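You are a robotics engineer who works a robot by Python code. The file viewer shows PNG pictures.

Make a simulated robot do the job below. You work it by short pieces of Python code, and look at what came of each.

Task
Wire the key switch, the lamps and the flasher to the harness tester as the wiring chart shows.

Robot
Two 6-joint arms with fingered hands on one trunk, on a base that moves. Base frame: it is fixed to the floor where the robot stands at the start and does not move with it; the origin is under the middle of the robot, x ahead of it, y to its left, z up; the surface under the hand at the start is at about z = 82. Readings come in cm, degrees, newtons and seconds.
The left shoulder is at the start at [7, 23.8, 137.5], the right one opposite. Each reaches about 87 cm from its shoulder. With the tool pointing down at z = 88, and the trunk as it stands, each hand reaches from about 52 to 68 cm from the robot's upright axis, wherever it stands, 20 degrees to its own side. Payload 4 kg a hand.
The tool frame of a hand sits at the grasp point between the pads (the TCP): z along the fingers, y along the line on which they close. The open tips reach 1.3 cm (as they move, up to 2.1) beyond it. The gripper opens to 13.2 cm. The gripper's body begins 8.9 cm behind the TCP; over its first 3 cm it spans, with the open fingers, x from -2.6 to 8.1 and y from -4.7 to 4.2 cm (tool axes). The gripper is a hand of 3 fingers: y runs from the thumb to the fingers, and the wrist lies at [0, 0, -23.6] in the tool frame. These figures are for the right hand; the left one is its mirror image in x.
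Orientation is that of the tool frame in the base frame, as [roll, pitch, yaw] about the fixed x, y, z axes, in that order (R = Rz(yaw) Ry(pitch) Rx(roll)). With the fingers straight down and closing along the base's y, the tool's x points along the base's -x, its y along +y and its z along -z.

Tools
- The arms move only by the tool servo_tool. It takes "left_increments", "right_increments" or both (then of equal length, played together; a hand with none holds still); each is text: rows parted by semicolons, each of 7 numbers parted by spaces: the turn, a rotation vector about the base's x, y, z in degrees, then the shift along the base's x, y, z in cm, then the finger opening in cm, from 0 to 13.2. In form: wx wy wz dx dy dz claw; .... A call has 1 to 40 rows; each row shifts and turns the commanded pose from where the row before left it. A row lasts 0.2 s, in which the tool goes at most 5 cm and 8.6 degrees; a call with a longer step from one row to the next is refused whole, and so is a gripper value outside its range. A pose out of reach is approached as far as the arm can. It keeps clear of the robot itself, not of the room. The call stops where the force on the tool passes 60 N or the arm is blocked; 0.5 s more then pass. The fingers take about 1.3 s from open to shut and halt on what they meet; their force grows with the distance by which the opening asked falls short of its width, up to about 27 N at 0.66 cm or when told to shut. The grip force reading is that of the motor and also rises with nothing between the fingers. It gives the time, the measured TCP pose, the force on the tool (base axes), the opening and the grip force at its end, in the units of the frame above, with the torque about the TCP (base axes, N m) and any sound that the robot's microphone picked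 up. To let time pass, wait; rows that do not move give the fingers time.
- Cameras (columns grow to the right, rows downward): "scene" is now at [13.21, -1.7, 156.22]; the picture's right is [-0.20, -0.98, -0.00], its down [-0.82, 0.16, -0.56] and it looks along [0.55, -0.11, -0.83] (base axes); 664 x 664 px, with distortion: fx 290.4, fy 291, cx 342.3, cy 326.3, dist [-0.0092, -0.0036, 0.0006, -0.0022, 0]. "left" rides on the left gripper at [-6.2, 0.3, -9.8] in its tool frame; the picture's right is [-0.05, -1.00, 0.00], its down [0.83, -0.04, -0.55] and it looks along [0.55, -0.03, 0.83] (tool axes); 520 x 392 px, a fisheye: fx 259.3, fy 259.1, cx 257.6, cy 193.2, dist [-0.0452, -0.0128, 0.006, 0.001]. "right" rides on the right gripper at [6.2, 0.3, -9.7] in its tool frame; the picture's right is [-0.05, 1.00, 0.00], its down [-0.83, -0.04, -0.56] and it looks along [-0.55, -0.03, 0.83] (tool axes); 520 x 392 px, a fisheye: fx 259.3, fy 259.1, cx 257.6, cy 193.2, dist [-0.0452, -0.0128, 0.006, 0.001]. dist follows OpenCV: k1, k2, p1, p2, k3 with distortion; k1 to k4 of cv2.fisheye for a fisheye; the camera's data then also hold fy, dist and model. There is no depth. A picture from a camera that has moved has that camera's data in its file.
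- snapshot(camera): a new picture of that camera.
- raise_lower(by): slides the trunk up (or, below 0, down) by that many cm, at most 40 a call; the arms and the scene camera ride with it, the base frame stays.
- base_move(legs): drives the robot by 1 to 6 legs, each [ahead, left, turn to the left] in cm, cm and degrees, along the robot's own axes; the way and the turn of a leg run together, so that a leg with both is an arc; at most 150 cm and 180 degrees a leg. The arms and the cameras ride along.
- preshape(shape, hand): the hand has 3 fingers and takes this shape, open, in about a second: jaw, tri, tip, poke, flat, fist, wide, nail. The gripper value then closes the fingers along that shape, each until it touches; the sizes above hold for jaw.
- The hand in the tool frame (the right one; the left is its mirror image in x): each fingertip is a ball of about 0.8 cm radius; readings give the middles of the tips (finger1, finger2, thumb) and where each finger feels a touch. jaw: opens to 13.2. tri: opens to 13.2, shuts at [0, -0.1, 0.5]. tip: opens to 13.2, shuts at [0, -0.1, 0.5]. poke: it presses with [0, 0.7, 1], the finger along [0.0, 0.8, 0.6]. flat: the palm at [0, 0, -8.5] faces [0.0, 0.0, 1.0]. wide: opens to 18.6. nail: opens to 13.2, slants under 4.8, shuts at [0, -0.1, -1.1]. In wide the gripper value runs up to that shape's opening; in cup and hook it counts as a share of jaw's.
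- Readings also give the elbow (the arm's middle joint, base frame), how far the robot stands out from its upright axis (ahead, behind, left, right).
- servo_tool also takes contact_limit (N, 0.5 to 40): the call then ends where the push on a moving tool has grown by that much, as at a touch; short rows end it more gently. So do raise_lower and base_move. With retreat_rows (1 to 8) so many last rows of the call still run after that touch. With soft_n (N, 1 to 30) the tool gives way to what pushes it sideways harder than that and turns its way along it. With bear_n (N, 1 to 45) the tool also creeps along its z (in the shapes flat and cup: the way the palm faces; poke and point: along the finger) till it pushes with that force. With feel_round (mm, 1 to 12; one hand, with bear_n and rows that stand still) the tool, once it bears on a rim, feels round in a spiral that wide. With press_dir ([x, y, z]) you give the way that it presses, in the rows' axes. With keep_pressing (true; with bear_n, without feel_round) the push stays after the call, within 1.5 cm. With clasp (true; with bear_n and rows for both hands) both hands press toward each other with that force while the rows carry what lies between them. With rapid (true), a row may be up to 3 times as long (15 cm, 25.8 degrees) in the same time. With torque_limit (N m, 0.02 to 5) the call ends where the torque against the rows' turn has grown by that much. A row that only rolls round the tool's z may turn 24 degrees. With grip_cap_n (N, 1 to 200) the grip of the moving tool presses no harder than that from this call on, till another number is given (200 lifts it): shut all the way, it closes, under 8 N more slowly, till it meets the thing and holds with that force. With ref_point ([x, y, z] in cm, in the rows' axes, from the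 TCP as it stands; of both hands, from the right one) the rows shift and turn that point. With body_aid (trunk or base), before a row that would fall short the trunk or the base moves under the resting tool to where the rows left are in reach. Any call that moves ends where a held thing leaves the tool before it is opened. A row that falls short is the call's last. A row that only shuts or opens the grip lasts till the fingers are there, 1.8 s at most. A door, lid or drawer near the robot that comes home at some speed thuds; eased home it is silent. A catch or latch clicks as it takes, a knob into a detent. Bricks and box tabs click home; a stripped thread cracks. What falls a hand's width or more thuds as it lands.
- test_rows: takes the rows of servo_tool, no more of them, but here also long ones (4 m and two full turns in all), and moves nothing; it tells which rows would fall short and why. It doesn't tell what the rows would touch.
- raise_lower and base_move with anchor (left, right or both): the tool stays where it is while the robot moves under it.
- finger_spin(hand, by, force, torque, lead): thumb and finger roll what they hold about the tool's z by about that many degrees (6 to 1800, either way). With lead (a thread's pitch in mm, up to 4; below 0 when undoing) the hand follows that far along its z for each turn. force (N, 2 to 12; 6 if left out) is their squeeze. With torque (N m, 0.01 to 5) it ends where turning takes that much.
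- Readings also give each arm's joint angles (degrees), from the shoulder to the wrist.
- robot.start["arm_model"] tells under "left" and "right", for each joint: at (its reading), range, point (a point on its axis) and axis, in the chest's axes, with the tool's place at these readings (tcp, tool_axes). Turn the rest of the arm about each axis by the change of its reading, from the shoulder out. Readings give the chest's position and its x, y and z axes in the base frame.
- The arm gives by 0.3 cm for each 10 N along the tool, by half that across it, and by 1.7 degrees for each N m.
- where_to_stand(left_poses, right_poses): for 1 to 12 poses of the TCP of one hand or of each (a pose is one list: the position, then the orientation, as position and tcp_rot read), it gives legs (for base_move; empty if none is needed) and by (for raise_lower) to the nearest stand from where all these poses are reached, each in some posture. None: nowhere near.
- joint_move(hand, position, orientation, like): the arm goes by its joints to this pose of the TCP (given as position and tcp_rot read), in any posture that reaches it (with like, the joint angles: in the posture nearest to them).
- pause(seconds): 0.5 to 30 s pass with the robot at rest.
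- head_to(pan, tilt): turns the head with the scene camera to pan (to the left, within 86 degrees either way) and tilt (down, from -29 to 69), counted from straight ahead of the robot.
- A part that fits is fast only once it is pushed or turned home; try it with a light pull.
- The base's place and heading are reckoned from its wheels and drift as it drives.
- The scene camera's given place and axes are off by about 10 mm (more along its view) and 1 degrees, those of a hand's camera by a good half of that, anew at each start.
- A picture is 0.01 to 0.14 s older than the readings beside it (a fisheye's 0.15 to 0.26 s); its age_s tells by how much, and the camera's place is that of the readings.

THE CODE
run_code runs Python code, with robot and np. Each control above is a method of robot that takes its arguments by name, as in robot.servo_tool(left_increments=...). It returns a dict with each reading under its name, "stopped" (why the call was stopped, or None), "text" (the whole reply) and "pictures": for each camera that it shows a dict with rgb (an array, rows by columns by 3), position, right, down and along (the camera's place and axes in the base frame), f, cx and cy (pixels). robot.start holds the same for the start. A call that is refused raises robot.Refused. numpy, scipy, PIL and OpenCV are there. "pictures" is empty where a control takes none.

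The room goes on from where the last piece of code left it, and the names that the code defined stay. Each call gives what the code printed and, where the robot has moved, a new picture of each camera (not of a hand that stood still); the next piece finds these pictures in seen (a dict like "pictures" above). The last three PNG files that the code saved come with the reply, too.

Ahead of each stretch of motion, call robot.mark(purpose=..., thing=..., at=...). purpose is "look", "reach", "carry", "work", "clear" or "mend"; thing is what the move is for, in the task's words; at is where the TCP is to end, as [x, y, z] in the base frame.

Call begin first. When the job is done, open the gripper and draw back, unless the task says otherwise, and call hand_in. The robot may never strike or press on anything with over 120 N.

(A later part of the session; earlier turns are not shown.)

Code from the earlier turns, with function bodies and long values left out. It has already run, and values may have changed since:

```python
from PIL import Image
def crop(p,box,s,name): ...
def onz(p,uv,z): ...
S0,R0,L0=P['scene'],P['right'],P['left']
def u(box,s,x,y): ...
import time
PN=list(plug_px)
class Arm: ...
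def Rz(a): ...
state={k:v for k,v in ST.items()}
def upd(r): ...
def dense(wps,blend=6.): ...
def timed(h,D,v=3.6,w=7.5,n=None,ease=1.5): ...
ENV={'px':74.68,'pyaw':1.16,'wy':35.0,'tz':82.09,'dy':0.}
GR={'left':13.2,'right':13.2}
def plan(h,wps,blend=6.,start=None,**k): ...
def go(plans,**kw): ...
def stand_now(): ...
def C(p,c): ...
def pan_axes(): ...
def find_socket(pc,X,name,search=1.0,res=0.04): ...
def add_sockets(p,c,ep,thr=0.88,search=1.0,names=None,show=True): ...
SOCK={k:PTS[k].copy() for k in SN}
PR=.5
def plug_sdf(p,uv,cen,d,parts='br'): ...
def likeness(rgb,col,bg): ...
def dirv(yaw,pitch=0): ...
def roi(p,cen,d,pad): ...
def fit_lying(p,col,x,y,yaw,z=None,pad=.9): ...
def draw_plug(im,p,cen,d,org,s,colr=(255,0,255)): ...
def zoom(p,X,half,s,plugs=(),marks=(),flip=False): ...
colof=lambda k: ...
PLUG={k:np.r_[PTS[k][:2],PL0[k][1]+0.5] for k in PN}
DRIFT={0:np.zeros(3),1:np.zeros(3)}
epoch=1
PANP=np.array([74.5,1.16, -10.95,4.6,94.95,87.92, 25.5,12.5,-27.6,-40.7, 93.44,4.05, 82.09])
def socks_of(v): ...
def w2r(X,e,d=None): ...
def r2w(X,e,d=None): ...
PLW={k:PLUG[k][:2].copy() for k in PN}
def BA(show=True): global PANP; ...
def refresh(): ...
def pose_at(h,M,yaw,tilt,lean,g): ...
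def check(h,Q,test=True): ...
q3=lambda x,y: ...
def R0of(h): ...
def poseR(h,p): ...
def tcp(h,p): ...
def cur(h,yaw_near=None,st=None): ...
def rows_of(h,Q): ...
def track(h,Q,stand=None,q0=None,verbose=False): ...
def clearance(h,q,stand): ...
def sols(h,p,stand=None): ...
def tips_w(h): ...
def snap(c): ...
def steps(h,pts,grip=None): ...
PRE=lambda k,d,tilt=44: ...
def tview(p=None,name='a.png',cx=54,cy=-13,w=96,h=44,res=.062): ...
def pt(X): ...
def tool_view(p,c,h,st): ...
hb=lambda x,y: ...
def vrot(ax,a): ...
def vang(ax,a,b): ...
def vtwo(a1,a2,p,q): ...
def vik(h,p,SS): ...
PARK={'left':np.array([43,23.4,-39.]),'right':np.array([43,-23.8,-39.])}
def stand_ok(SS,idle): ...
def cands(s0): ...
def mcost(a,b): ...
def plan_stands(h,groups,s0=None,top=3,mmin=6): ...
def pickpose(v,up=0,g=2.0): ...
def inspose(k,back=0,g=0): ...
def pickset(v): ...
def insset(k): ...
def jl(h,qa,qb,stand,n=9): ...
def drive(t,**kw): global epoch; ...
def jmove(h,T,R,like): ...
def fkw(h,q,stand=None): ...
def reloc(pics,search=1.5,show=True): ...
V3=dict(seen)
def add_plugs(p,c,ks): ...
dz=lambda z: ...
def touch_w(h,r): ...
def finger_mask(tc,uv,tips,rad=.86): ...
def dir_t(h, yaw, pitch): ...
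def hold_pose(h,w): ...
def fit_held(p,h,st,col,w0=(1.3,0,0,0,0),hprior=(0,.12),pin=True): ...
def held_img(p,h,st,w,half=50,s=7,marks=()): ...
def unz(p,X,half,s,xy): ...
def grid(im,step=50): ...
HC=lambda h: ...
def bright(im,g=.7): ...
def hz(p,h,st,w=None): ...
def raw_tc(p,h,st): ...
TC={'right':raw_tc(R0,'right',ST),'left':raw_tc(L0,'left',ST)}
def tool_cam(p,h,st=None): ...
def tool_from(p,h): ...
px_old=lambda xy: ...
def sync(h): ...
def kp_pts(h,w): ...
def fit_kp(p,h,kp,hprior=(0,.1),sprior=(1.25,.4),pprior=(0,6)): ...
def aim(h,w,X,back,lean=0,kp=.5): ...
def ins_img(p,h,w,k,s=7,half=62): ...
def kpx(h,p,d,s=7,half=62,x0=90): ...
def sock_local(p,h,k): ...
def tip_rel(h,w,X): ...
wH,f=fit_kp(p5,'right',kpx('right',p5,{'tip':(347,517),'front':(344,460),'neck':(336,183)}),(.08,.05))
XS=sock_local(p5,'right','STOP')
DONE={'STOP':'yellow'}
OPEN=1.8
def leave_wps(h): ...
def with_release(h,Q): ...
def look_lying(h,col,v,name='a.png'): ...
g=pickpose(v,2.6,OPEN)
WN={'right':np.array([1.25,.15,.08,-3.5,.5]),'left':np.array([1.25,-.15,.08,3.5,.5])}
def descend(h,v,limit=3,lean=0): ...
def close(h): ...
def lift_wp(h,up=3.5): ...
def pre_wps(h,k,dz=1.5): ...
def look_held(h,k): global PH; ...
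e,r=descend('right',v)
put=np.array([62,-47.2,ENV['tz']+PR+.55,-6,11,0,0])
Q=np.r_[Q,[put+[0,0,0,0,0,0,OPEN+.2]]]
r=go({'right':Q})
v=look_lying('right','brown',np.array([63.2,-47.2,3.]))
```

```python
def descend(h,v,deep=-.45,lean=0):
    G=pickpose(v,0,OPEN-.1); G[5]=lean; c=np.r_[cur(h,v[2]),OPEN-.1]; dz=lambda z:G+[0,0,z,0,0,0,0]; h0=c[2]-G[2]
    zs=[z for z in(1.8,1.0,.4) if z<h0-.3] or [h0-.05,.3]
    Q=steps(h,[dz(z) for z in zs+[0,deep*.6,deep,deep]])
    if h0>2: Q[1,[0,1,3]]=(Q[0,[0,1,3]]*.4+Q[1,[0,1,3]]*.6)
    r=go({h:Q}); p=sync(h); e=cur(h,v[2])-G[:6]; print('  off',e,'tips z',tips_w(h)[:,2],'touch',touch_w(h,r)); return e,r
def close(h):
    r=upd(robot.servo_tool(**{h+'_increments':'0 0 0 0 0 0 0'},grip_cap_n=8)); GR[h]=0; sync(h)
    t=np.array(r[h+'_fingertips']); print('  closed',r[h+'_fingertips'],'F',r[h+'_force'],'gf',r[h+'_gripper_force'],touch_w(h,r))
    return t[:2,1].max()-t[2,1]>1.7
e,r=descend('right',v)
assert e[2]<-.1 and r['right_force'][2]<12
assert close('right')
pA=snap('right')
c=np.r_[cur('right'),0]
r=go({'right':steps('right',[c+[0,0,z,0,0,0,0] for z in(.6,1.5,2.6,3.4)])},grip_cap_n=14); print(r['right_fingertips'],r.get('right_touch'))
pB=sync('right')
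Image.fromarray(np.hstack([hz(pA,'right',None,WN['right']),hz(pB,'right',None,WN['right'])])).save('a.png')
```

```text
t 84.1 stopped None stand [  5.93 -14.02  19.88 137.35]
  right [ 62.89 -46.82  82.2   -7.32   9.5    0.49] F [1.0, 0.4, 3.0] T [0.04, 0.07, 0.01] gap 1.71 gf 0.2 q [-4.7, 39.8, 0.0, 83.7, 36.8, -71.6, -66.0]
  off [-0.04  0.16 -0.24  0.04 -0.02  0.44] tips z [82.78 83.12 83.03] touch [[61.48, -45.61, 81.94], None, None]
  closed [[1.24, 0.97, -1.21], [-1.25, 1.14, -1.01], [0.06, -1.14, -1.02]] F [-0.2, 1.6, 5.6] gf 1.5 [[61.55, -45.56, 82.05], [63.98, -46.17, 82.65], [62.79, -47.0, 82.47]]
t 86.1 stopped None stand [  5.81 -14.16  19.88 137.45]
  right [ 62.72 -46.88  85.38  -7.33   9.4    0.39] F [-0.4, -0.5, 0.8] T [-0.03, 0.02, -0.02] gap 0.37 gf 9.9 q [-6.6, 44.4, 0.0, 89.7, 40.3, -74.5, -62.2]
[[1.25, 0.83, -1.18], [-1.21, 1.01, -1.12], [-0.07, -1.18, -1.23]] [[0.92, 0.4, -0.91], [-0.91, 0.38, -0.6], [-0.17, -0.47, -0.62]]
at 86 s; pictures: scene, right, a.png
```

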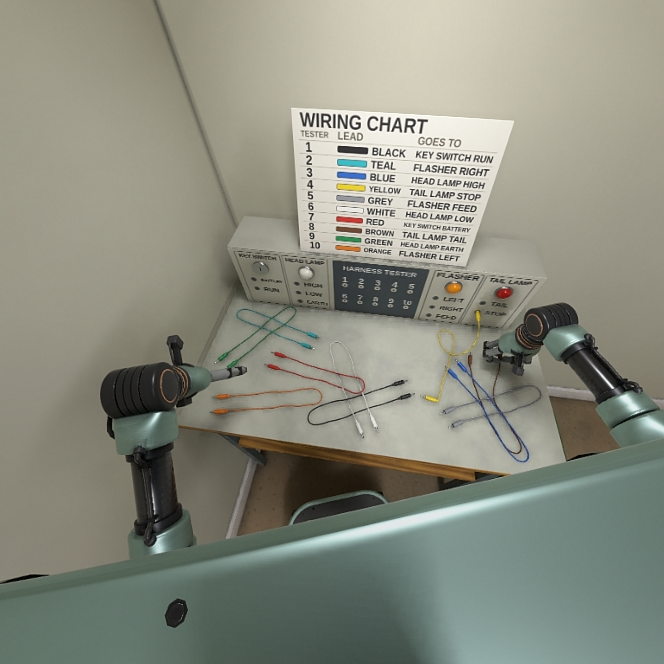

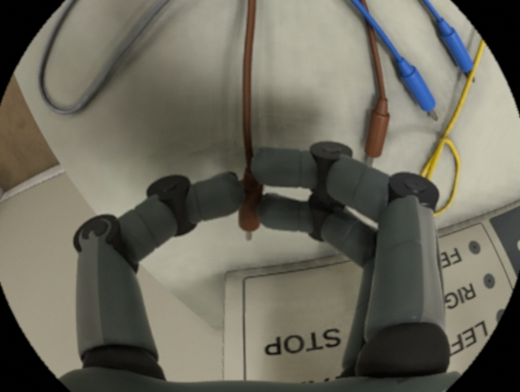

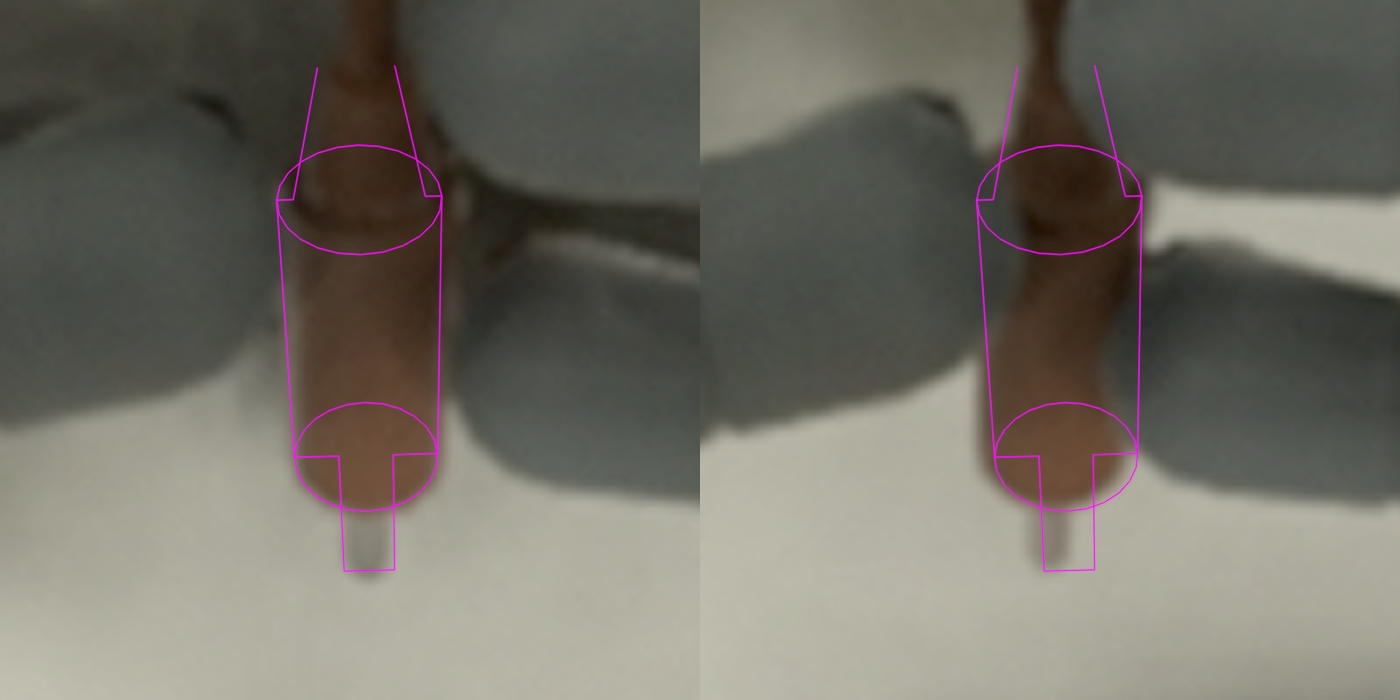

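```python
def close(h):
    r=upd(robot.servo_tool(**{h+'_increments':'0 0 0 0 0 0 0;0 0 0 0 0 0 0'},grip_cap_n=8)); GR[h]=0; sync(h)
    t=np.array(r[h+'_fingertips']); print('  closed',r[h+'_fingertips'],'F',r[h+'_force'],'gf',r[h+'_gripper_force'],touch_w(h,r))
    return t[:2,1].max()-t[2,1]>1.7
WN={'right':np.array([1.2,.15,.1,-5,.5]),'left':np.array([1.2,-.15,.1,5,.5])}
robot.mark(purpose='carry',thing='brown lead',at=tcp('right',inspose('TAIL')).tolist())
Q=plan('right',pre_wps('right','TAIL',.5),blend=3,v=2.8); assert check('right',Q)
r=go({'right':Q},grip_cap_n=18); print(r['right_fingertips'],r.get('right_touch'))
look_held('right','TAIL')
```

```text
right {'margin': 24.0, 'clear': (3.8, 'palm-/panel'), 'jump': 6, 'q': [13, 36, 0, 86, 34, -91, -79], 'n': 7}
t 88.3 stopped None stand [  5.84 -14.13  19.87 137.45]
  right [ 69.62 -40.63  93.06   6.32   9.4    0.1 ] F [0.4, 0.2, 0.3] T [0.01, -0.01, 0.01] gap 0.32 gf 12.3 q [12.1, 36.8, 0.0, 87.5, 34.7, -90.9, -78.2]
[[1.25, 0.83, -1.18], [-1.22, 0.97, -1.04], [-0.07, -1.18, -1.23]] [[0.96, 0.26, -0.86], [-0.82, 0.44, -0.46], [-0.34, -0.45, -0.71]]
at 88 s; pictures: scene, right, a.png
```

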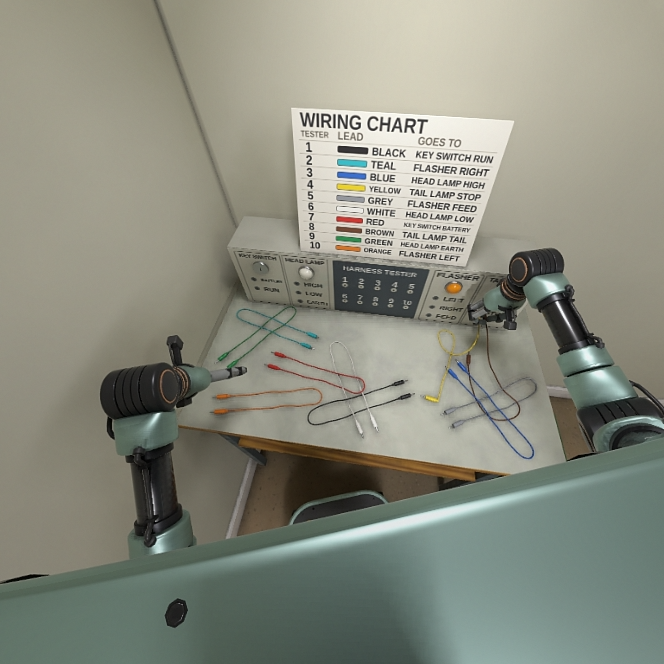

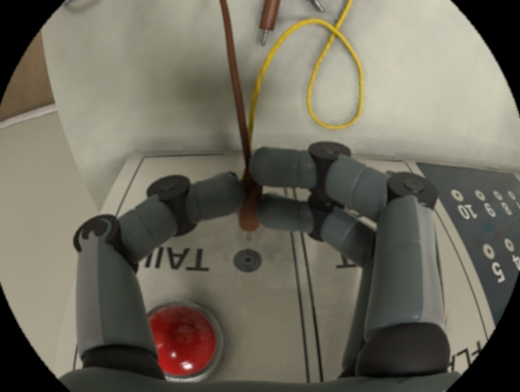

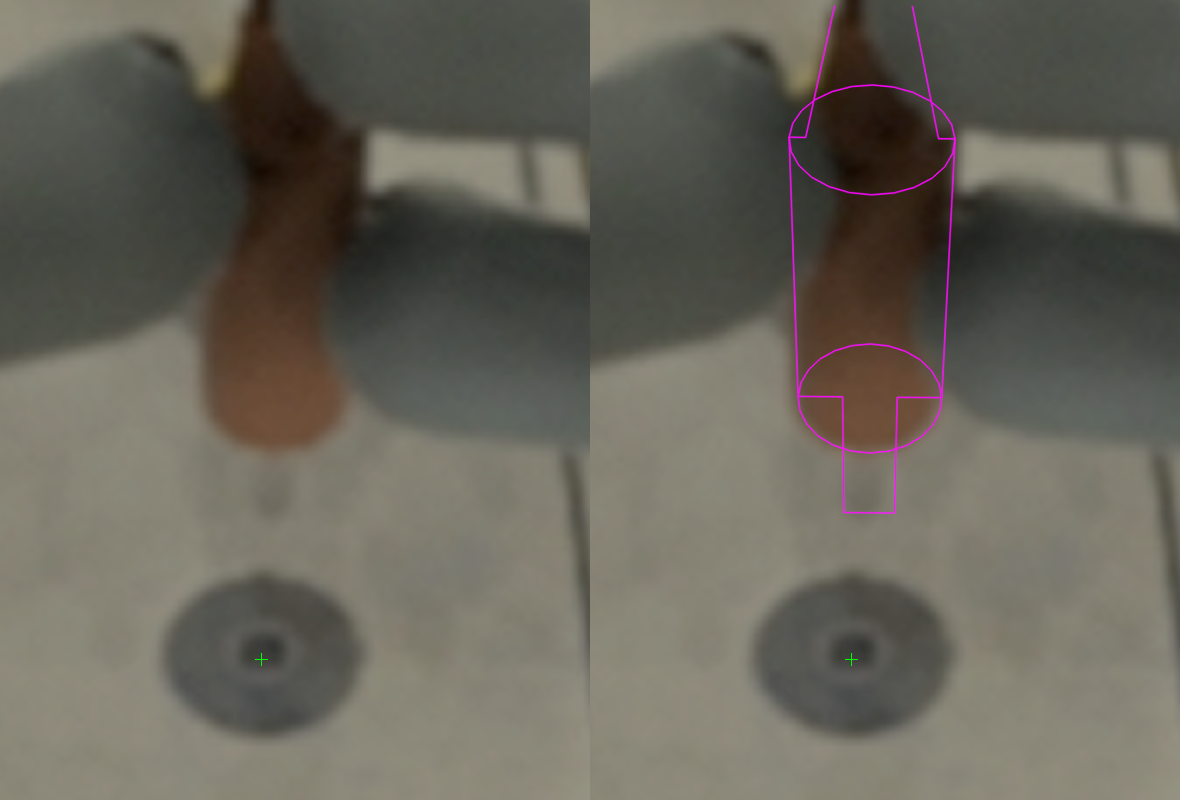

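```python
def fit_now(h,d):
    t=np.array(state[h+'_fingertips']); fr=t[1] if (t[1,0]<0)==(h=='right') else t[0]
    hp=.08-((t[2,2]+fr[2])/2+1.035)*.8
    w,f=fit_kp(PH,h,kpx(h,PH,d,x0=140),(hp,.05)); print('hold',w,'res',f); return w
def heard(r): return [l for l in r['text'].split('\n') if 'heard' in l]
def after_img(h,k,w):
    p=sync(h); Image.fromarray(ins_img(p,h,None,k,s=5)[:480,60:560]).save('a.png'); return p
def enter(h,k,w,X=None,lean=0):
    global XS
    XS=sock_local(PH,h,k) if X is None else X; print('tip rel',tip_rel(h,w,XS))
    robot.mark(purpose='work',thing='%s lead into %s'%(COL[k],NAME[k]),at=tcp(h,aim(h,w,XS,-1.35)).tolist())
    b0=-tip_rel(h,w,XS)[0]
    Q=steps(h,[aim(h,w,XS,b,lean,kp=.8) for b in(1.3,.8,.4,.15,-.1,-.3,-.5) if b<b0-.1])
    r=go({h:Q},contact_limit=5); sync(h); t=tip_rel(h,w,XS); print('entered',t,heard(r)); return t[0]>.25,r
def push(h,k,w,extra=.68):
    t=tip_rel(h,w,XS); c=np.r_[cur(h),0]; n_=dirv(ENV['pyaw']); L=1.35+extra-t[0]
    Q=steps(h,[c+np.r_[n_*L*f+[0,0,.06*f],0,0,0,0] for f in(.2,.4,.6,.75,.9,1,1)])
    r=go({h:Q},contact_limit=24,grip_cap_n=25); sync(h); print('pushed',tip_rel(h,w,XS),heard(r),r[h+'_fingertips']); return r
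def relax(h,r,w):
    F=-np.array(r[h+'_force'])@dirv(ENV['pyaw']); c=np.r_[cur(h),0]; n_=dirv(ENV['pyaw']); b=max(F,0)*.045+.1
    r=go({h:steps(h,[c-np.r_[n_*b*f,0,0,0,0] for f in(.6,1,1)])}); sync(h); print('relaxed',tip_rel(h,w,XS),heard(r)); return r
COL={'1':'black','RUN':'black','2':'teal','RIGHT':'teal','3':'blue','HIGH':'blue','4':'yellow','STOP':'yellow','5':'grey','FEED':'grey','6':'white','LOW':'white','7':'red','BAT':'red','8':'brown','TAIL':'brown','9':'green','EARTH':'green','10':'orange','LEFT':'orange'}
NAME={k:'tester '+k for k in COL if k.isdigit()}; NAME.update(RUN='KEY SWITCH RUN',BAT='KEY SWITCH BATTERY',HIGH='HEAD LAMP HIGH',LOW='HEAD LAMP LOW',EARTH='HEAD LAMP EARTH',LEFT='FLASHER LEFT',RIGHT='FLASHER RIGHT',FEED='FLASHER FEED',TAIL='TAIL LAMP TAIL',STOP='TAIL LAMP STOP')
def insert(h,k,d,lean=0,X=None):
    global wH,rP
    wH=fit_now(h,d); ok,r=enter(h,k,wH,X,lean)
    if ok:
        rP=push(h,k,wH); ok=any('snap' in s for s in heard(rP))
        if ok: relax(h,rP,wH); DONE[k]=COL[k]
    after_img(h,k,wH); print('SEATED' if ok else 'NOT SEATED'); return ok
insert('right','TAIL',{'tip':(272,518),'front':(275,453),'neck':(283,175)})
```

```text
hold [ 1.22  0.15  0.15 -5.81 -1.29] res [ 0.02 -0.59  0.01  0.93 -0.04 -0.41 -0.14 -0.08 -0.22 -0.58]
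socket TAIL [ 75.1  -40.51  93.34] vs [ 75.1  -40.54  93.41] 0.97
tip rel [-1.93  0.07 -0.1 ]
t 90.4 stopped None stand [  5.83 -14.12  19.87 137.45]
  right [ 72.   -40.65  93.23   6.91  10.5   -0.49] F [-3.6, 0.1, -0.1] T [-0.03, -0.01, -0.01] gap 0.28 gf 17.6 q [16.4, 35.0, 0.0, 82.3, 32.0, -89.6, -81.7]
entered [ 0.61 -0.05  0.11] []
t 92.0 stopped None stand [  5.6  -14.09  19.86 137.33]
  right [ 72.72 -40.74  93.3    6.73  10.2   -0.39] F [-15.4, -0.3, 0.3] T [0.0, -0.05, -0.04] gap 0.18 gf 24.9 q [18.9, 33.8, 0.0, 78.9, 30.7, -89.6, -83.3]
pushed [1.31 0.   0.01] ['heard: snap'] [[1.24, 0.83, -1.14], [-1.22, 0.97, -1.04], [-0.07, -1.18, -1.23]]
t 92.8 stopped None stand [  5.89 -14.    19.9  137.52]
  right [ 72.7  -40.73  93.32   6.85  10.5   -0.29] F [-2.3, -1.5, -1.2] T [-0.01, 0.03, -0.06] gap 0.17 gf 24.8 q [17.8, 34.4, 0.0, 80.6, 31.3, -89.5, -82.5]
relaxed [ 1.3  -0.09 -0.03] []
SEATED
at 93 s; pictures: scene, right, a.png
```

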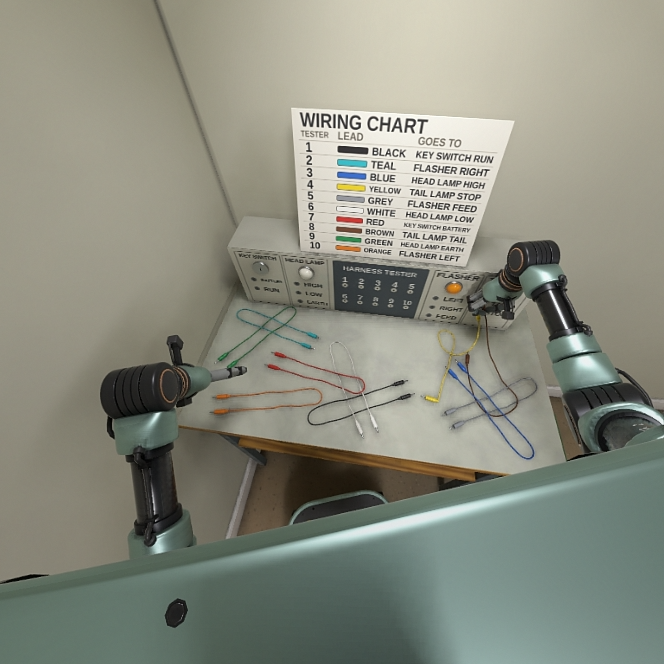

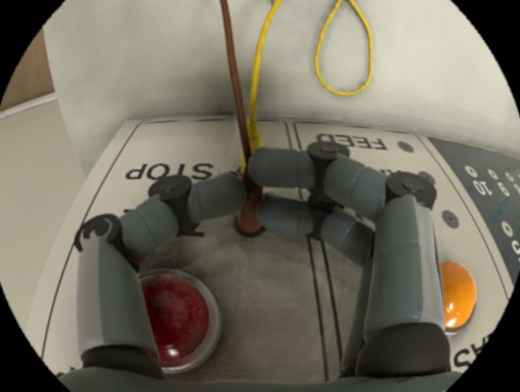

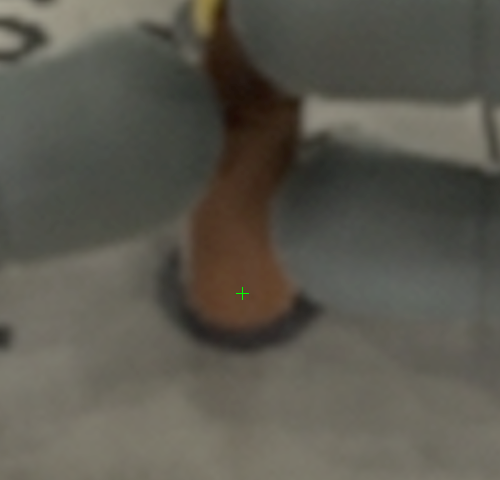

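```python
ps=tview(cx=55,cy=-34,w=52,h=42,res=.055); pcs=C(ps,'scene')
v,q=fit_lying(pcs,'brown',62.2,-39.8,8); print(v,q)
```

```text
[ 63.33 -39.23  -5.42] 0.8628883080559848
at 93 s; pictures: a.png
```

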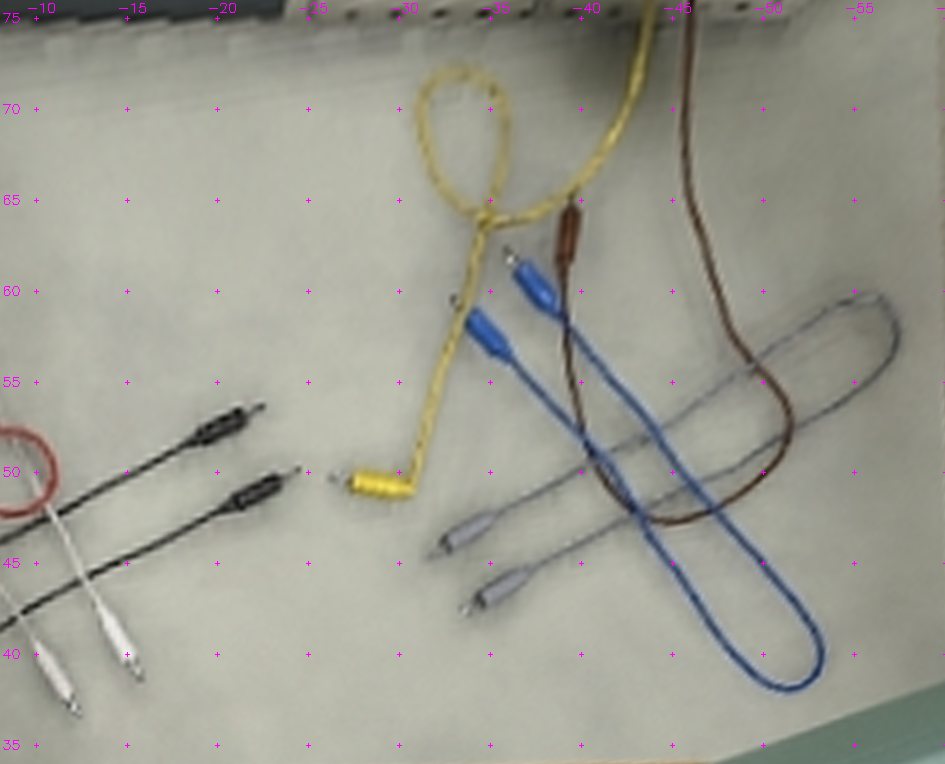

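```python
pl=snap('left')
crop(V3['scene'],(200,400,290,545),5,'a.png'); crop(pl,(110,130,260,392),3,'b.png'); crop(S0,(165,225,225,330),6,'c.png')
```

```text
at 93 s; pictures: a.png, b.png, c.png
```

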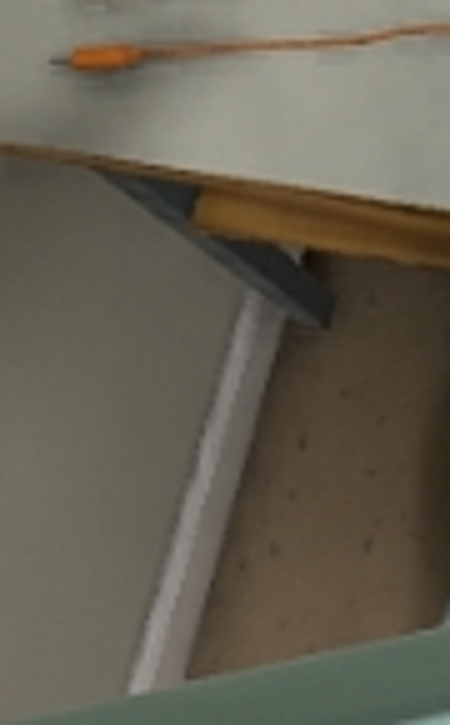

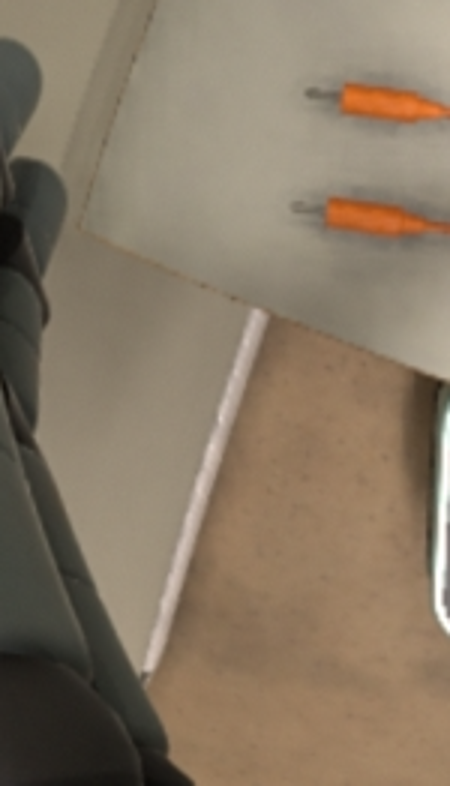

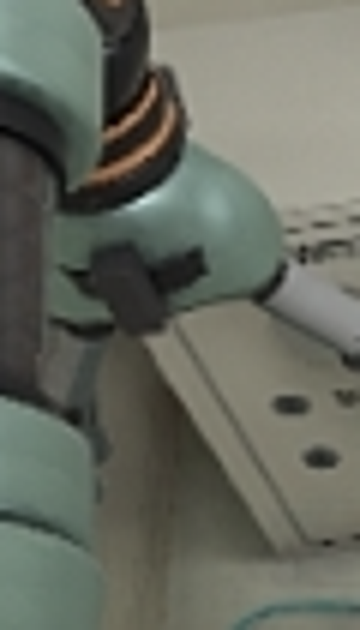

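```python
a_=lambda x,y:u((200,400),5,x,y); b_=lambda x,y:u((110,130),3,x,y); ps3=C(V3['scene'],'scene'); plc=C(pl,'left')
print('skirting foot',onz(ps3,a_(287,325),0),onz(ps3,a_(186,678),0),onz(plc,b_(270,318),0),onz(plc,b_(158,670),0))
for z in(6,8,10,12): print(z,onz(ps3,a_(247,290),z),onz(ps3,a_(130,690),z),onz(plc,b_(251,310),z),onz(plc,b_(141,670),z))
print('table corner',onz(plc,b_(82,230),82),onz(plc,b_(150,20),82))
for k in PN:
    if k in PLW and colof(k) not in('yellow','brown','blue'): PLUG[k][:2]=w2r(np.r_[PLW[k],0],epoch)[:2]
for k,g in(('redA',None),('redB',None),('greenA',None),('greenB',None),('orangeA',None),('orangeB',None),('tealA',None),('tealB',None)):
    PLUG[k],q=fit_lying(plc,colof(k),*PLUG[k]); print(k,PLUG[k],round(q,2))
```

```text
skirting foot [35.57 35.59  0.  ] [ 6.74 35.18  0.  ] [ 7.93 35.31  0.  ] [-68.28  33.84   0.  ]
6 [37.26 38.63  6.  ] [ 5.62 37.81  6.  ] [ 9.7  37.59  6.  ] [-64.34  36.23   6.  ]
8 [37.02 37.98  8.  ] [ 5.8  37.17  8.  ] [10.3  37.33  8.  ] [-62.31  36.     8.  ]
10 [36.77 37.33 10.  ] [ 5.97 36.53 10.  ] [10.9  37.07 10.  ] [-60.28  35.76  10.  ]
12 [36.52 36.68 12.  ] [ 6.14 35.89 12.  ] [11.5  36.81 12.  ] [-58.24  35.53  12.  ]
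table corner [32.6  35.07 82.  ] [40.98 35.38 82.  ]
redA [55.82 14.75 79.91] 0.98
redB [51.78 15.42 81.56] 0.98
greenA [ 52.48  30.61 147.28] 0.98
greenB [ 50.48  27.07 147.36] 0.98
orangeA [ 41.27  26.17 104.33] 0.98
orangeB [ 37.41  25.14 104.47] 0.98
tealA [  63.81    6.62 -104.38] 0.97
tealB [  59.99    7.63 -103.6 ] 0.98
at 93 s; pictures: none, as the robot has not moved
```

```python
def refresh():
    W=socks_of(PANP)
    for k in W: SOCK[k]=w2r(W[k],epoch)
    ENV['pyaw']=PANP[1]-DRIFT[epoch][2]; o=w2r([PANP[0],0,0],epoch); ENV['px']=o[0]+np.tan(np.radians(ENV['pyaw']))*o[1]; ENV['tz']=PANP[-1]; ENV['dy']=o[1]; ENV['wy']=36.6+o[1]
refresh()
def cands(s0):
    g=np.meshgrid(np.arange(-14,19,2.),np.arange(-38,1,2.),np.arange(-30,26,5.),np.unique(np.r_[s0[3],131,143,148.5]),indexing='ij')
    SS=np.stack([a.ravel() for a in g],1); SS[:,1]+=ENV['dy']
    return np.r_[[np.r_[s0[:3],z] for z in np.unique(SS[:,3])],SS]
PLUG['whiteA']=np.array([40.7,-14.4,-152.]); PLUG['whiteB']=np.array([38.9,-11,-151.])
t0=time.time()
o=plan_stands('left',[pickset(PLUG['redA']),insset('7'),pickset(PLUG['greenB']),insset('EARTH'),pickset(PLUG['whiteB']),insset('LOW')],top=3)
o=plan_stands('left',[pickset(PLUG['greenB']),insset('EARTH'),pickset(PLUG['redA']),insset('7'),pickset(PLUG['whiteB']),insset('LOW')],top=3)
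print(time.time()-t0)
```

```text
left cost 2.5 | [8.0, -32.1, -15.0, 137.5] m42 q[-15, 50, 0, 85, 41, -73, 4] | [8.0, -32.1, -15.0, 137.5] m23 q[19, 23, 0, 75, 20, -86, -79] | [8.0, -32.1, -15.0, 137.5] m26 q[-11, 58, 0, 59, 60, -71, 46] | [8.0, -32.1, -15.0, 137.5] m21 q[20, 41, 0, 53, 39, -72, -97] | [8.0, -32.1, -15.0, 137.5] m15 q[-27, 23, 0, 116, 28, -93, 144] | [8.0, -32.1, -15.0, 137.5] m27 q[18, 44, 0, 61, 42, -77, -93]
left cost 2.7 | [10.0, -34.1, -10.0, 137.5] m36 q[-10, 46, 0, 84, 37, -76, -2] | [10.0, -34.1, -10.0, 137.5] m21 q[21, 19, 0, 75, 16, -87, -83] | [10.0, -34.1, -10.0, 137.5] m24 q[-3, 54, 0, 57, 52, -75, 42] | [10.0, -34.1, -10.0, 137.5] m20 q[24, 36, 0, 51, 35, -73, -101] | [10.0, -34.1, -10.0, 137.5] m12 q[-26, 20, 0, 116, 25, -95, 138] | [10.0, -34.1, -10.0, 137.5] m26 q[22, 40, 0, 60, 37, -79, -97]
left cost 2.7 | [6.0, -32.1, -15.0, 137.5] m38 q[-9, 48, 0, 81, 39, -75, 1] | [6.0, -32.1, -15.0, 137.5] m23 q[24, 22, 0, 69, 19, -85, -81] | [6.0, -32.1, -15.0, 137.5] m22 q[-3, 55, 0, 54, 55, -74, 43] | [6.0, -32.1, -15.0, 137.5] m15 q[27, 38, 0, 44, 36, -70, -101] | [6.0, -32.1, -15.0, 137.5] m13 q[-23, 23, 0, 113, 29, -94, 143] | [6.0, -32.1, -15.0, 137.5] m22 q[24, 42, 0, 54, 39, -77, -97]
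left cost 2.5 | [8.0, -32.1, -15.0, 137.5] m26 q[-11, 58, 0, 59, 60, -71, 46] | [8.0, -32.1, -15.0, 137.5] m21 q[20, 41, 0, 53, 39, -72, -97] | [8.0, -32.1, -15.0, 137.5] m42 q[-15, 50, 0, 85, 41, -73, 4] | [8.0, -32.1, -15.0, 137.5] m23 q[19, 23, 0, 75, 20, -86, -79] | [8.0, -32.1, -15.0, 137.5] m15 q[-27, 23, 0, 116, 28, -93, 144] | [8.0, -32.1, -15.0, 137.5] m27 q[18, 44, 0, 61, 42, -77, -93]
left cost 2.7 | [10.0, -34.1, -10.0, 137.5] m24 q[-3, 54, 0, 57, 52, -75, 42] | [10.0, -34.1, -10.0, 137.5] m20 q[24, 36, 0, 51, 35, -73, -101] | [10.0, -34.1, -10.0, 137.5] m36 q[-10, 46, 0, 84, 37, -76, -2] | [10.0, -34.1, -10.0, 137.5] m21 q[21, 19, 0, 75, 16, -87, -83] | [10.0, -34.1, -10.0, 137.5] m12 q[-26, 20, 0, 116, 25, -95, 138] | [10.0, -34.1, -10.0, 137.5] m26 q[22, 40, 0, 60, 37, -79, -97]
left cost 2.7 | [6.0, -32.1, -15.0, 137.5] m22 q[-3, 55, 0, 54, 55, -74, 43] | [6.0, -32.1, -15.0, 137.5] m15 q[27, 38, 0, 44, 36, -70, -101] | [6.0, -32.1, -15.0, 137.5] m38 q[-9, 48, 0, 81, 39, -75, 1] | [6.0, -32.1, -15.0, 137.5] m23 q[24, 22, 0, 69, 19, -85, -81] | [6.0, -32.1, -15.0, 137.5] m13 q[-23, 23, 0, 113, 29, -94, 143] | [6.0, -32.1, -15.0, 137.5] m22 q[24, 42, 0, 54, 39, -77, -97]
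18.874341249465942
at 93 s; pictures: none, as the robot has not moved
```

```python
PLUG['blueB']=np.array([57.8,-34.7,42.]); PLUG['blueA']=np.array([60.3,-37.5,42.]); PLUG['brownA']=np.array([63.3,-39.2,-5.]); PLUG['yellowA']=np.array([49.3,-28.6,88.]); PLUG['greyA']=np.array([46.4,-33.2,124.]); PLUG['greyB']=np.array([43.2,-35.4,123.])
SSx=np.array([(8,-32,-15,137.5),(8,-33,-20,137.5),(10,-32,-20,137.5),(6,-32,-20,137.5),(10,-30,-15,137.5),(10,-30,-25,137.5)],float)
print(stand_ok(SSx,'right'))
for k in ['redA','redB','greenA','greenB','whiteA','whiteB','orangeA','orangeB','blackA','blackB','tealA','blueB','greyA','greyB','yellowA','brownA']:
    print('%8s'%k,np.min([vik('left',p,SSx)[0] for p in pickset(PLUG[k])],0).round())
for k in ['BAT','RUN','HIGH','LOW','EARTH','1','6','8','3','10','5','FEED','RIGHT','LEFT']:
    print('%8s'%k,np.min([vik('left',p,SSx)[0] for p in insset(k)],0).round())
```

```text
[ True False  True  True  True  True]
    redA [ 42. -99. -99.  23.  37. -99.]
    redB [-99. -99. -99. -99. -99. -99.]
  greenA [ 14.  12. -99.   9.  23. -99.]
  greenB [ 26. -99. -99. -99. -99. -99.]
  whiteA [ 6. 12. 13. 14.  4.  5.]
  whiteB [15.  3.  3.  7. 11. -6.]
 orangeA [-99. -99. -99. -99. -99. -99.]
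 orangeB [-99. -99. -99. -99. -99. -99.]
  blackA [14. 19. 18. 18. 13. 18.]
  blackB [13. 17. 16. 16. 14. 14.]
   tealA [ 5.  3. -2.  4. -0. -6.]
   blueB [-11.  -1.  -7.   1. -18.  -3.]
   greyA [-22. -12. -20.  -8. -31. -15.]
   greyB [-36. -27. -36. -22. -46. -31.]
 yellowA [-14.  -3. -11.  -0. -25.  -7.]
  brownA [ -3.   6.   1.   8. -10.   6.]
     BAT [  9.   9. -99.   3.  21. -99.]
     RUN [-99. -99.  12. -99.  15. -99.]
    HIGH [ 32. -99. -99.  30.  33. -99.]
     LOW [ 28.  29.  32.  26.  34. -99.]
   EARTH [22. 23. 29. 19. 29. 22.]
       1 [ 19.  26.  26.  24.  17. -99.]
       6 [27. 34. 34. 32. 25. 38.]
       8 [20. 23. 22. 23. 18. 25.]
       3 [ 9. 14. 13. 13.  7. 18.]
      10 [18. 18. 17. 19. 17. 17.]
       5 [6. 6. 5. 7. 5. 5.]
    FEED [23. 22. 22. 24. 17. 21.]
   RIGHT [18. 15. 15. 17. 15. 14.]
    LEFT [11.  9.  8. 10. 11.  7.]
at 93 s; pictures: none, as the robot has not moved
```

```python
def park_pose(h,stand=None):
    x,y,th,zc=stand or stand_now(); v=Rz(th)@np.r_[PARK[h][:2],0]; return np.r_[x+v[0],y+v[1],zc+PARK[h][2],th,33,0,OPEN+.2]
def release(h,col):
    robot.mark(purpose='clear',thing=col+' lead',at=tcp(h,leave_wps(h)[-1]).tolist())
    GR[h]=OPEN+.2; r=upd(robot.servo_tool(**{h+'_increments':'0 0 0 0 0 0 %.2f'%GR[h]})); print('released',r[h+'_fingertips'],heard(r)); sync(h)
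PARK={'left':np.array([44,23.4,-39.]),'right':np.array([44,-23.8,-39.])}
release('right','brown')
pk=park_pose('right'); robot.mark(purpose='clear',thing='brown lead',at=tcp('right',pk).tolist())
Q=plan('right',leave_wps('right')+[pk],blend=[1.5,5],v=3.6); assert check('right',Q)
r=go({'right':Q})
robot.mark(purpose='reach',thing='red lead',at=tcp('left',pickpose(PLUG['redA'])).tolist())
r=upd(robot.preshape(shape='nail',hand='left'))
drive((8,-31,-14,137.5))
V4={c:snap(c) for c in('scene','left','right')}; reloc(V4); sync('left'); print(cur('left'))
```

```text
released [[1.2, 1.81, -1.08], [-1.21, 1.8, -1.11], [-0.01, -1.95, -1.16]] []
right {'margin': 11.6, 'clear': (1.2, 'palm-/panel'), 'jump': 11, 'q': [-15, 0, 0, 132, 0, -85, -90], 'n': 10}
t 96.4 stopped None stand [  5.84 -13.99  19.88 137.42]
  right [ 55.39 -21.36  98.24  19.78  32.8   -0.34] F [0.7, 0.1, 0.0] T [0.03, 0.0, 0.01] gap 1.92 gf 0.1 q [-14.7, -1.3, 0.0, 132.7, -1.2, -85.1, -91.0]
drive None [  8.02 -31.06 -14.04 137.3 ] [8.29, -31.31, -14.0]
reloc n 27 drift [ 0.01 -0.04 -0.4 ] change [-0.05 -0.24 -0.34] rms 0.8
[ 57.41 -19.07  98.53 165.97 -29.84  -0.23]
at 100 s; pictures: scene, right, left
```

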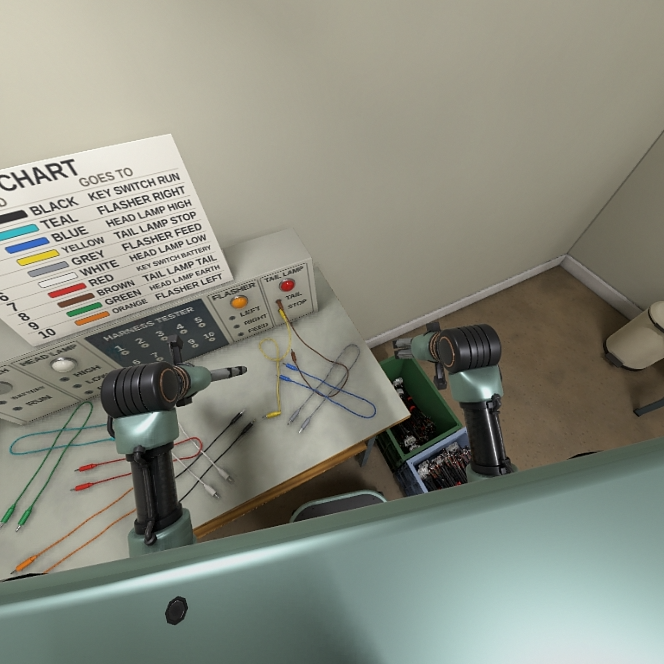

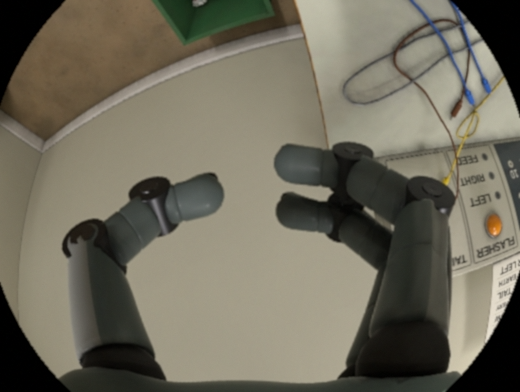

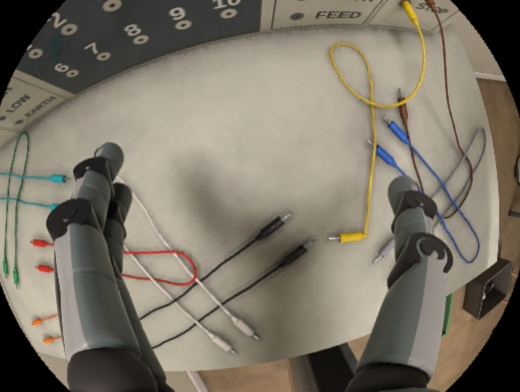

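```python
BA()
robot.mark(purpose='look',thing='leads on the bench',at=state['left_position'])
r=upd(robot.head_to(pan=20,tilt=56))
ps=snap('scene'); reloc({'scene':ps})
v=np.r_[w2r(np.r_[PLW['redA'],0],epoch)[:2],80-DRIFT[epoch][2]]; v,q=fit_lying(C(ps,'scene'),'red',*v); print(v,q)
sync('left'); g=pickpose(v,2.6,OPEN)
robot.mark(purpose='reach',thing='red lead',at=tcp('left',pickpose(v)).tolist())
Q=timed('left',dense([np.r_[cur('left',166),13.2],[56,5,95,105,0,0,OPEN],g+[0,0,4,0,0,0,0],g],[12,3])); assert check('left',Q)
r=go({'left':Q}); print(r['left_fingertips'])
v=look_lying('left','red',v)
```

```text
rms per view [('r', 1, 0.4), ('r', 1, 0.6), ('s', 2, 0.3), ('r', 2, 0.6), ('r', 2, 0.4), ('r', 2, 0.5), ('r', 2, 0.2), ('s', 3, 0.2), ('l', 3, 0.3), ('r', 3, 0.2), ('l', 0, 0.3), ('l', 2, 0.2)]
scene [-1.03  0.11 -0.43  0.4  -0.39 -0.41] +- [0.18 0.22 0.19 0.15 0.12 0.12]
right [ 0.33  0.34  0.23 -0.22  0.39  1.02] +- [0.07 0.06 0.06 0.08 0.11 0.1 ]
left [-0.3  -0.04  0.39 -0.03  0.04 -0.06] +- [0.14 0.14 0.1  0.15 0.11 0.14]
panel [ 74.29   1.27 -10.79   4.6   94.93  87.89  25.63  12.63 -27.38 -40.44  93.41   4.05  81.98] +- [0.13 0.15 0.12 0.01 0.06 0.05 0.17 0.15 0.11 0.12 0.06 0.02 0.04]
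drift [ 0.02 -0.02 -0.33]
reloc n 14 drift [ 0.05  0.03 -0.35] change [ 0.03  0.05 -0.03] rms 0.7
[55.42 14.98 80.02] 0.9757337615443928
left {'margin': 14.2, 'clear': (5.6, 'fin/table'), 'jump': 14, 'q': [-15, 52, 0, 91, 42, -77, 7], 'n': 16}
t 105.4 stopped None stand [  8.14 -30.77 -14.04 137.38]
  left [55.49 13.73 85.23 80.08  9.3  -0.1 ] F [-0.2, -1.0, 0.0] T [0.01, 0.0, 0.03] gap 1.74 gf 0.0 q [-15.5, 52.9, 0.0, 91.1, 43.1, -76.1, 7.5]
[[-1.19, 1.7, -1.06], [1.2, 1.68, -1.12], [0.01, -1.82, -1.23]]
plug [55.76 14.57 80.8 ] q 0.99 moved [ 0.33 -0.4   0.77]
at 105 s; pictures: scene, left, a.png
```

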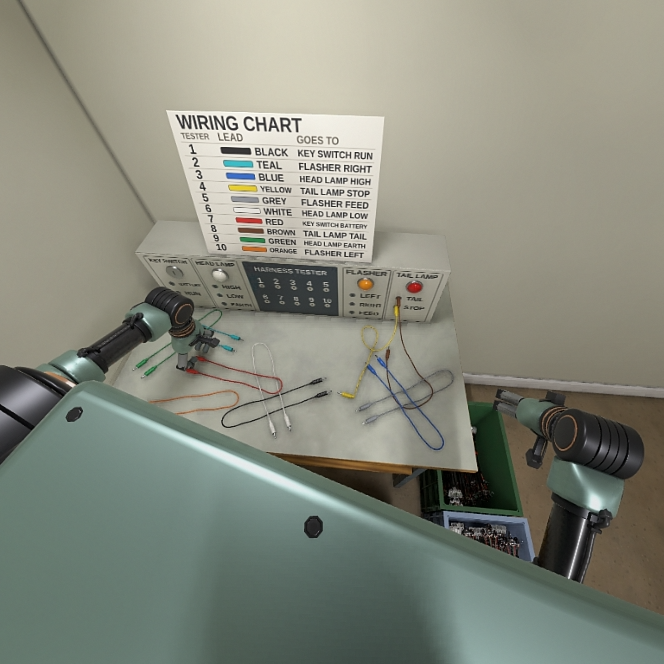

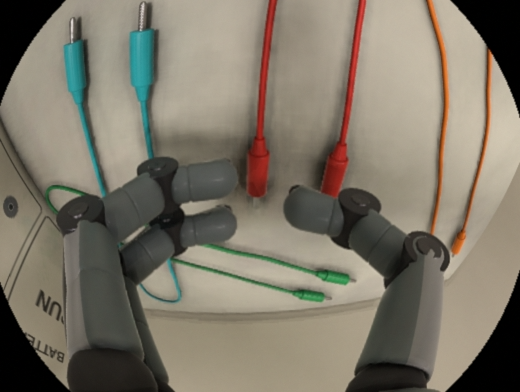

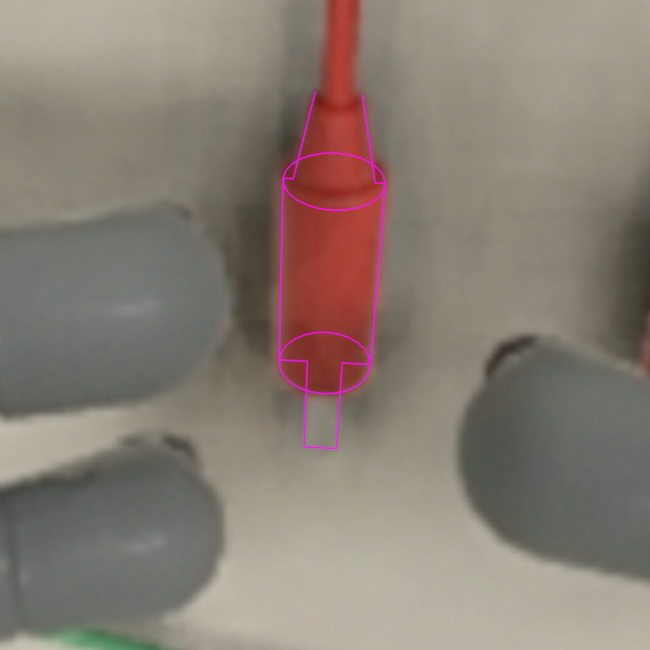

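```python
pL=snap('left'); pR=snap('right')
add_plugs(pL,'left',['redA','tealA','tealB','greenA','greenB']); add_plugs(ps,'scene',['redA','redB','tealA','tealB','greenA','greenB','blackA','blackB']); add_plugs(V4['left'],'left',['blackA','blackB','tealA']); add_sockets(pL,'left',epoch,.9,.8)
BA()
ims=[]
for h,p in(('right',pR),('left',pL)):
    im=bright(zoom(tool_cam(p,h),np.array([0,0,-1.1]),70,5,[],np.array(state[h+'_fingertips']))); ims.append(im if h=='right' else im[:,::-1]); print(state[h+'_fingertips'])
Image.fromarray(np.hstack(ims)).save('a.png')
print(fit_lying(C(pL,'left'),'red',*v),w2r(np.r_[PLW['redA'],0],epoch))
```

```text
left  redA(0.99 +0.24 -0.40) tealA(0.98 +0.17 -0.38) tealB(0.99 +0.19 -0.38) greenA(0.98 +0.20 -0.41) greenB(0.98 +0.19 -0.41)
scene  redA(0.98 -0.10 -0.00) redB(0.97 -0.11 -0.07) tealA(0.78 +0.11 +0.82) tealB(0.97 -0.11 +0.02) greenA(0.94 -0.10 -0.15) greenB(0.95 -0.10 -0.10) blackA(0.86 -0.26 +0.07) blackB(0.90 -0.16 +0.04)
left  blackA(0.79 +0.09 +0.20) blackB(0.95 +0.13 +0.22) tealA(0.98 +0.14 +0.25)
left 3 
rms per view [('s', 2, 0.3), ('r', 2, 0.6), ('r', 2, 0.4), ('r', 2, 0.5), ('r', 2, 0.2), ('s', 3, 0.2), ('l', 3, 0.5), ('r', 3, 0.2), ('s', 3, 0.3), ('l', 0, 0.4), ('l', 2, 0.2), ('l', 3, 0.2)]
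scene [-0.92  0.17 -0.15  0.42 -0.4  -0.41] +- [0.14 0.19 0.09 0.13 0.09 0.07]
right [ 0.37  0.29  0.24 -0.21  0.35  1.02] +- [0.06 0.05 0.05 0.08 0.08 0.07]
left [-0.07  0.01  0.48 -0.02  0.01 -0.1 ] +- [0.06 0.07 0.06 0.13 0.1  0.1 ]
panel [ 74.16   1.28 -10.88   4.59  94.88  87.87  25.41  12.45 -27.42 -40.45  93.37   4.04  81.98] +- [0.08 0.11 0.08 0.01 0.05 0.05 0.09 0.08 0.08 0.09 0.05 0.02 0.04]
drift [ 0.05  0.08 -0.31]
[[1.2, 1.81, -1.08], [-1.21, 1.8, -1.11], [-0.01, -1.95, -1.16]]
[[-1.19, 1.7, -1.06], [1.2, 1.68, -1.12], [0.01, -1.82, -1.23]]
(array([55.54, 14.67, 80.82]), np.float64(0.9856143081192962)) [55.52 14.7   0.  ]
at 105 s; pictures: a.png
```

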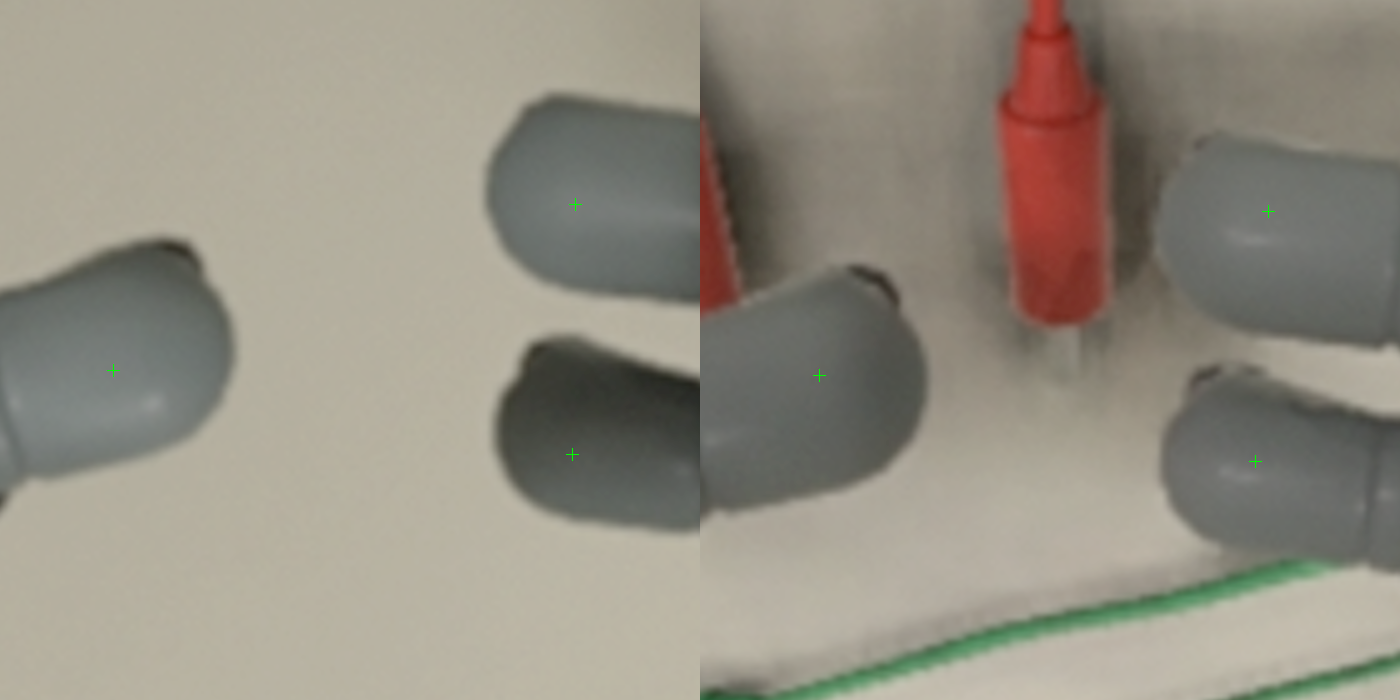

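```python
TC['left']=(np.array([-6.47,.39,-9.77]),TC['left'][1])
sync('left'); v,q=fit_lying(C(pL,'left'),'red',*v); print(v)
e,r=descend('left',v)
assert e[2]<-.1 and r['left_force'][2]<12
assert close('left')
pA=snap('left')
robot.mark(purpose='carry',thing='red lead',at=tcp('left',inspose('7')).tolist())
Q=plan('left',[lift_wp('left',7)]+pre_wps('left','7',2.5),blend=[4,4],v=3.2); assert check('left',Q)
r=go({'left':Q},grip_cap_n=16); print(r['left_fingertips'],r.get('left_touch'))
look_held('left','7')
```

```text
[55.54 14.67 80.82]
t 107.0 stopped None stand [  8.11 -30.82 -14.05 137.39]
  left [55.51 13.27 82.33 80.62  9.7   0.1 ] F [0.5, 0.0, 3.4] T [-0.06, 0.0, 0.02] gap 1.68 gf 0.1 q [-11.9, 46.4, 0.0, 86.1, 37.2, -75.9, 4.2]
  off [ 0.21 -0.01 -0.22 -0.07  0.13  0.15] tips z [82.82 83.16 83.04] touch [[56.31, 11.52, 82.05], None, [51.39, 14.23, 83.01]]
  closed [[-1.15, 0.35, -1.1], [1.22, 1.07, -1.07], [-0.01, -1.42, -1.09]] F [1.8, -0.3, 3.9] gf 3.8 [[55.83, 11.73, 82.01], [56.31, 14.65, 82.75], [54.97, 13.54, 82.67]]
left {'margin': 22.0, 'clear': (3.7, 'palm-/panel'), 'jump': 9, 'q': [14, 22, 0, 83, 20, -88, -82], 'n': 16}
t 112.8 stopped None stand [  8.1  -30.83 -14.04 137.47]
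  left [68.41 -6.12 87.57 -3.62  9.1  -0.1 ] F [0.8, -0.3, -0.6] T [-0.04, -0.03, 0.01] gap 0.0 gf 11.2 q [13.3, 22.0, 0.0, 83.8, 20.3, -88.5, -81.9]
[[-1.21, 0.24, -1.2], [1.22, 1.0, -0.91], [-0.02, -1.1, -1.11]] [[-0.5, 0.06, -0.76], [1.52, 0.5, -0.52], [0.36, -0.55, -0.45]]
at 113 s; pictures: scene, left, a.png
```

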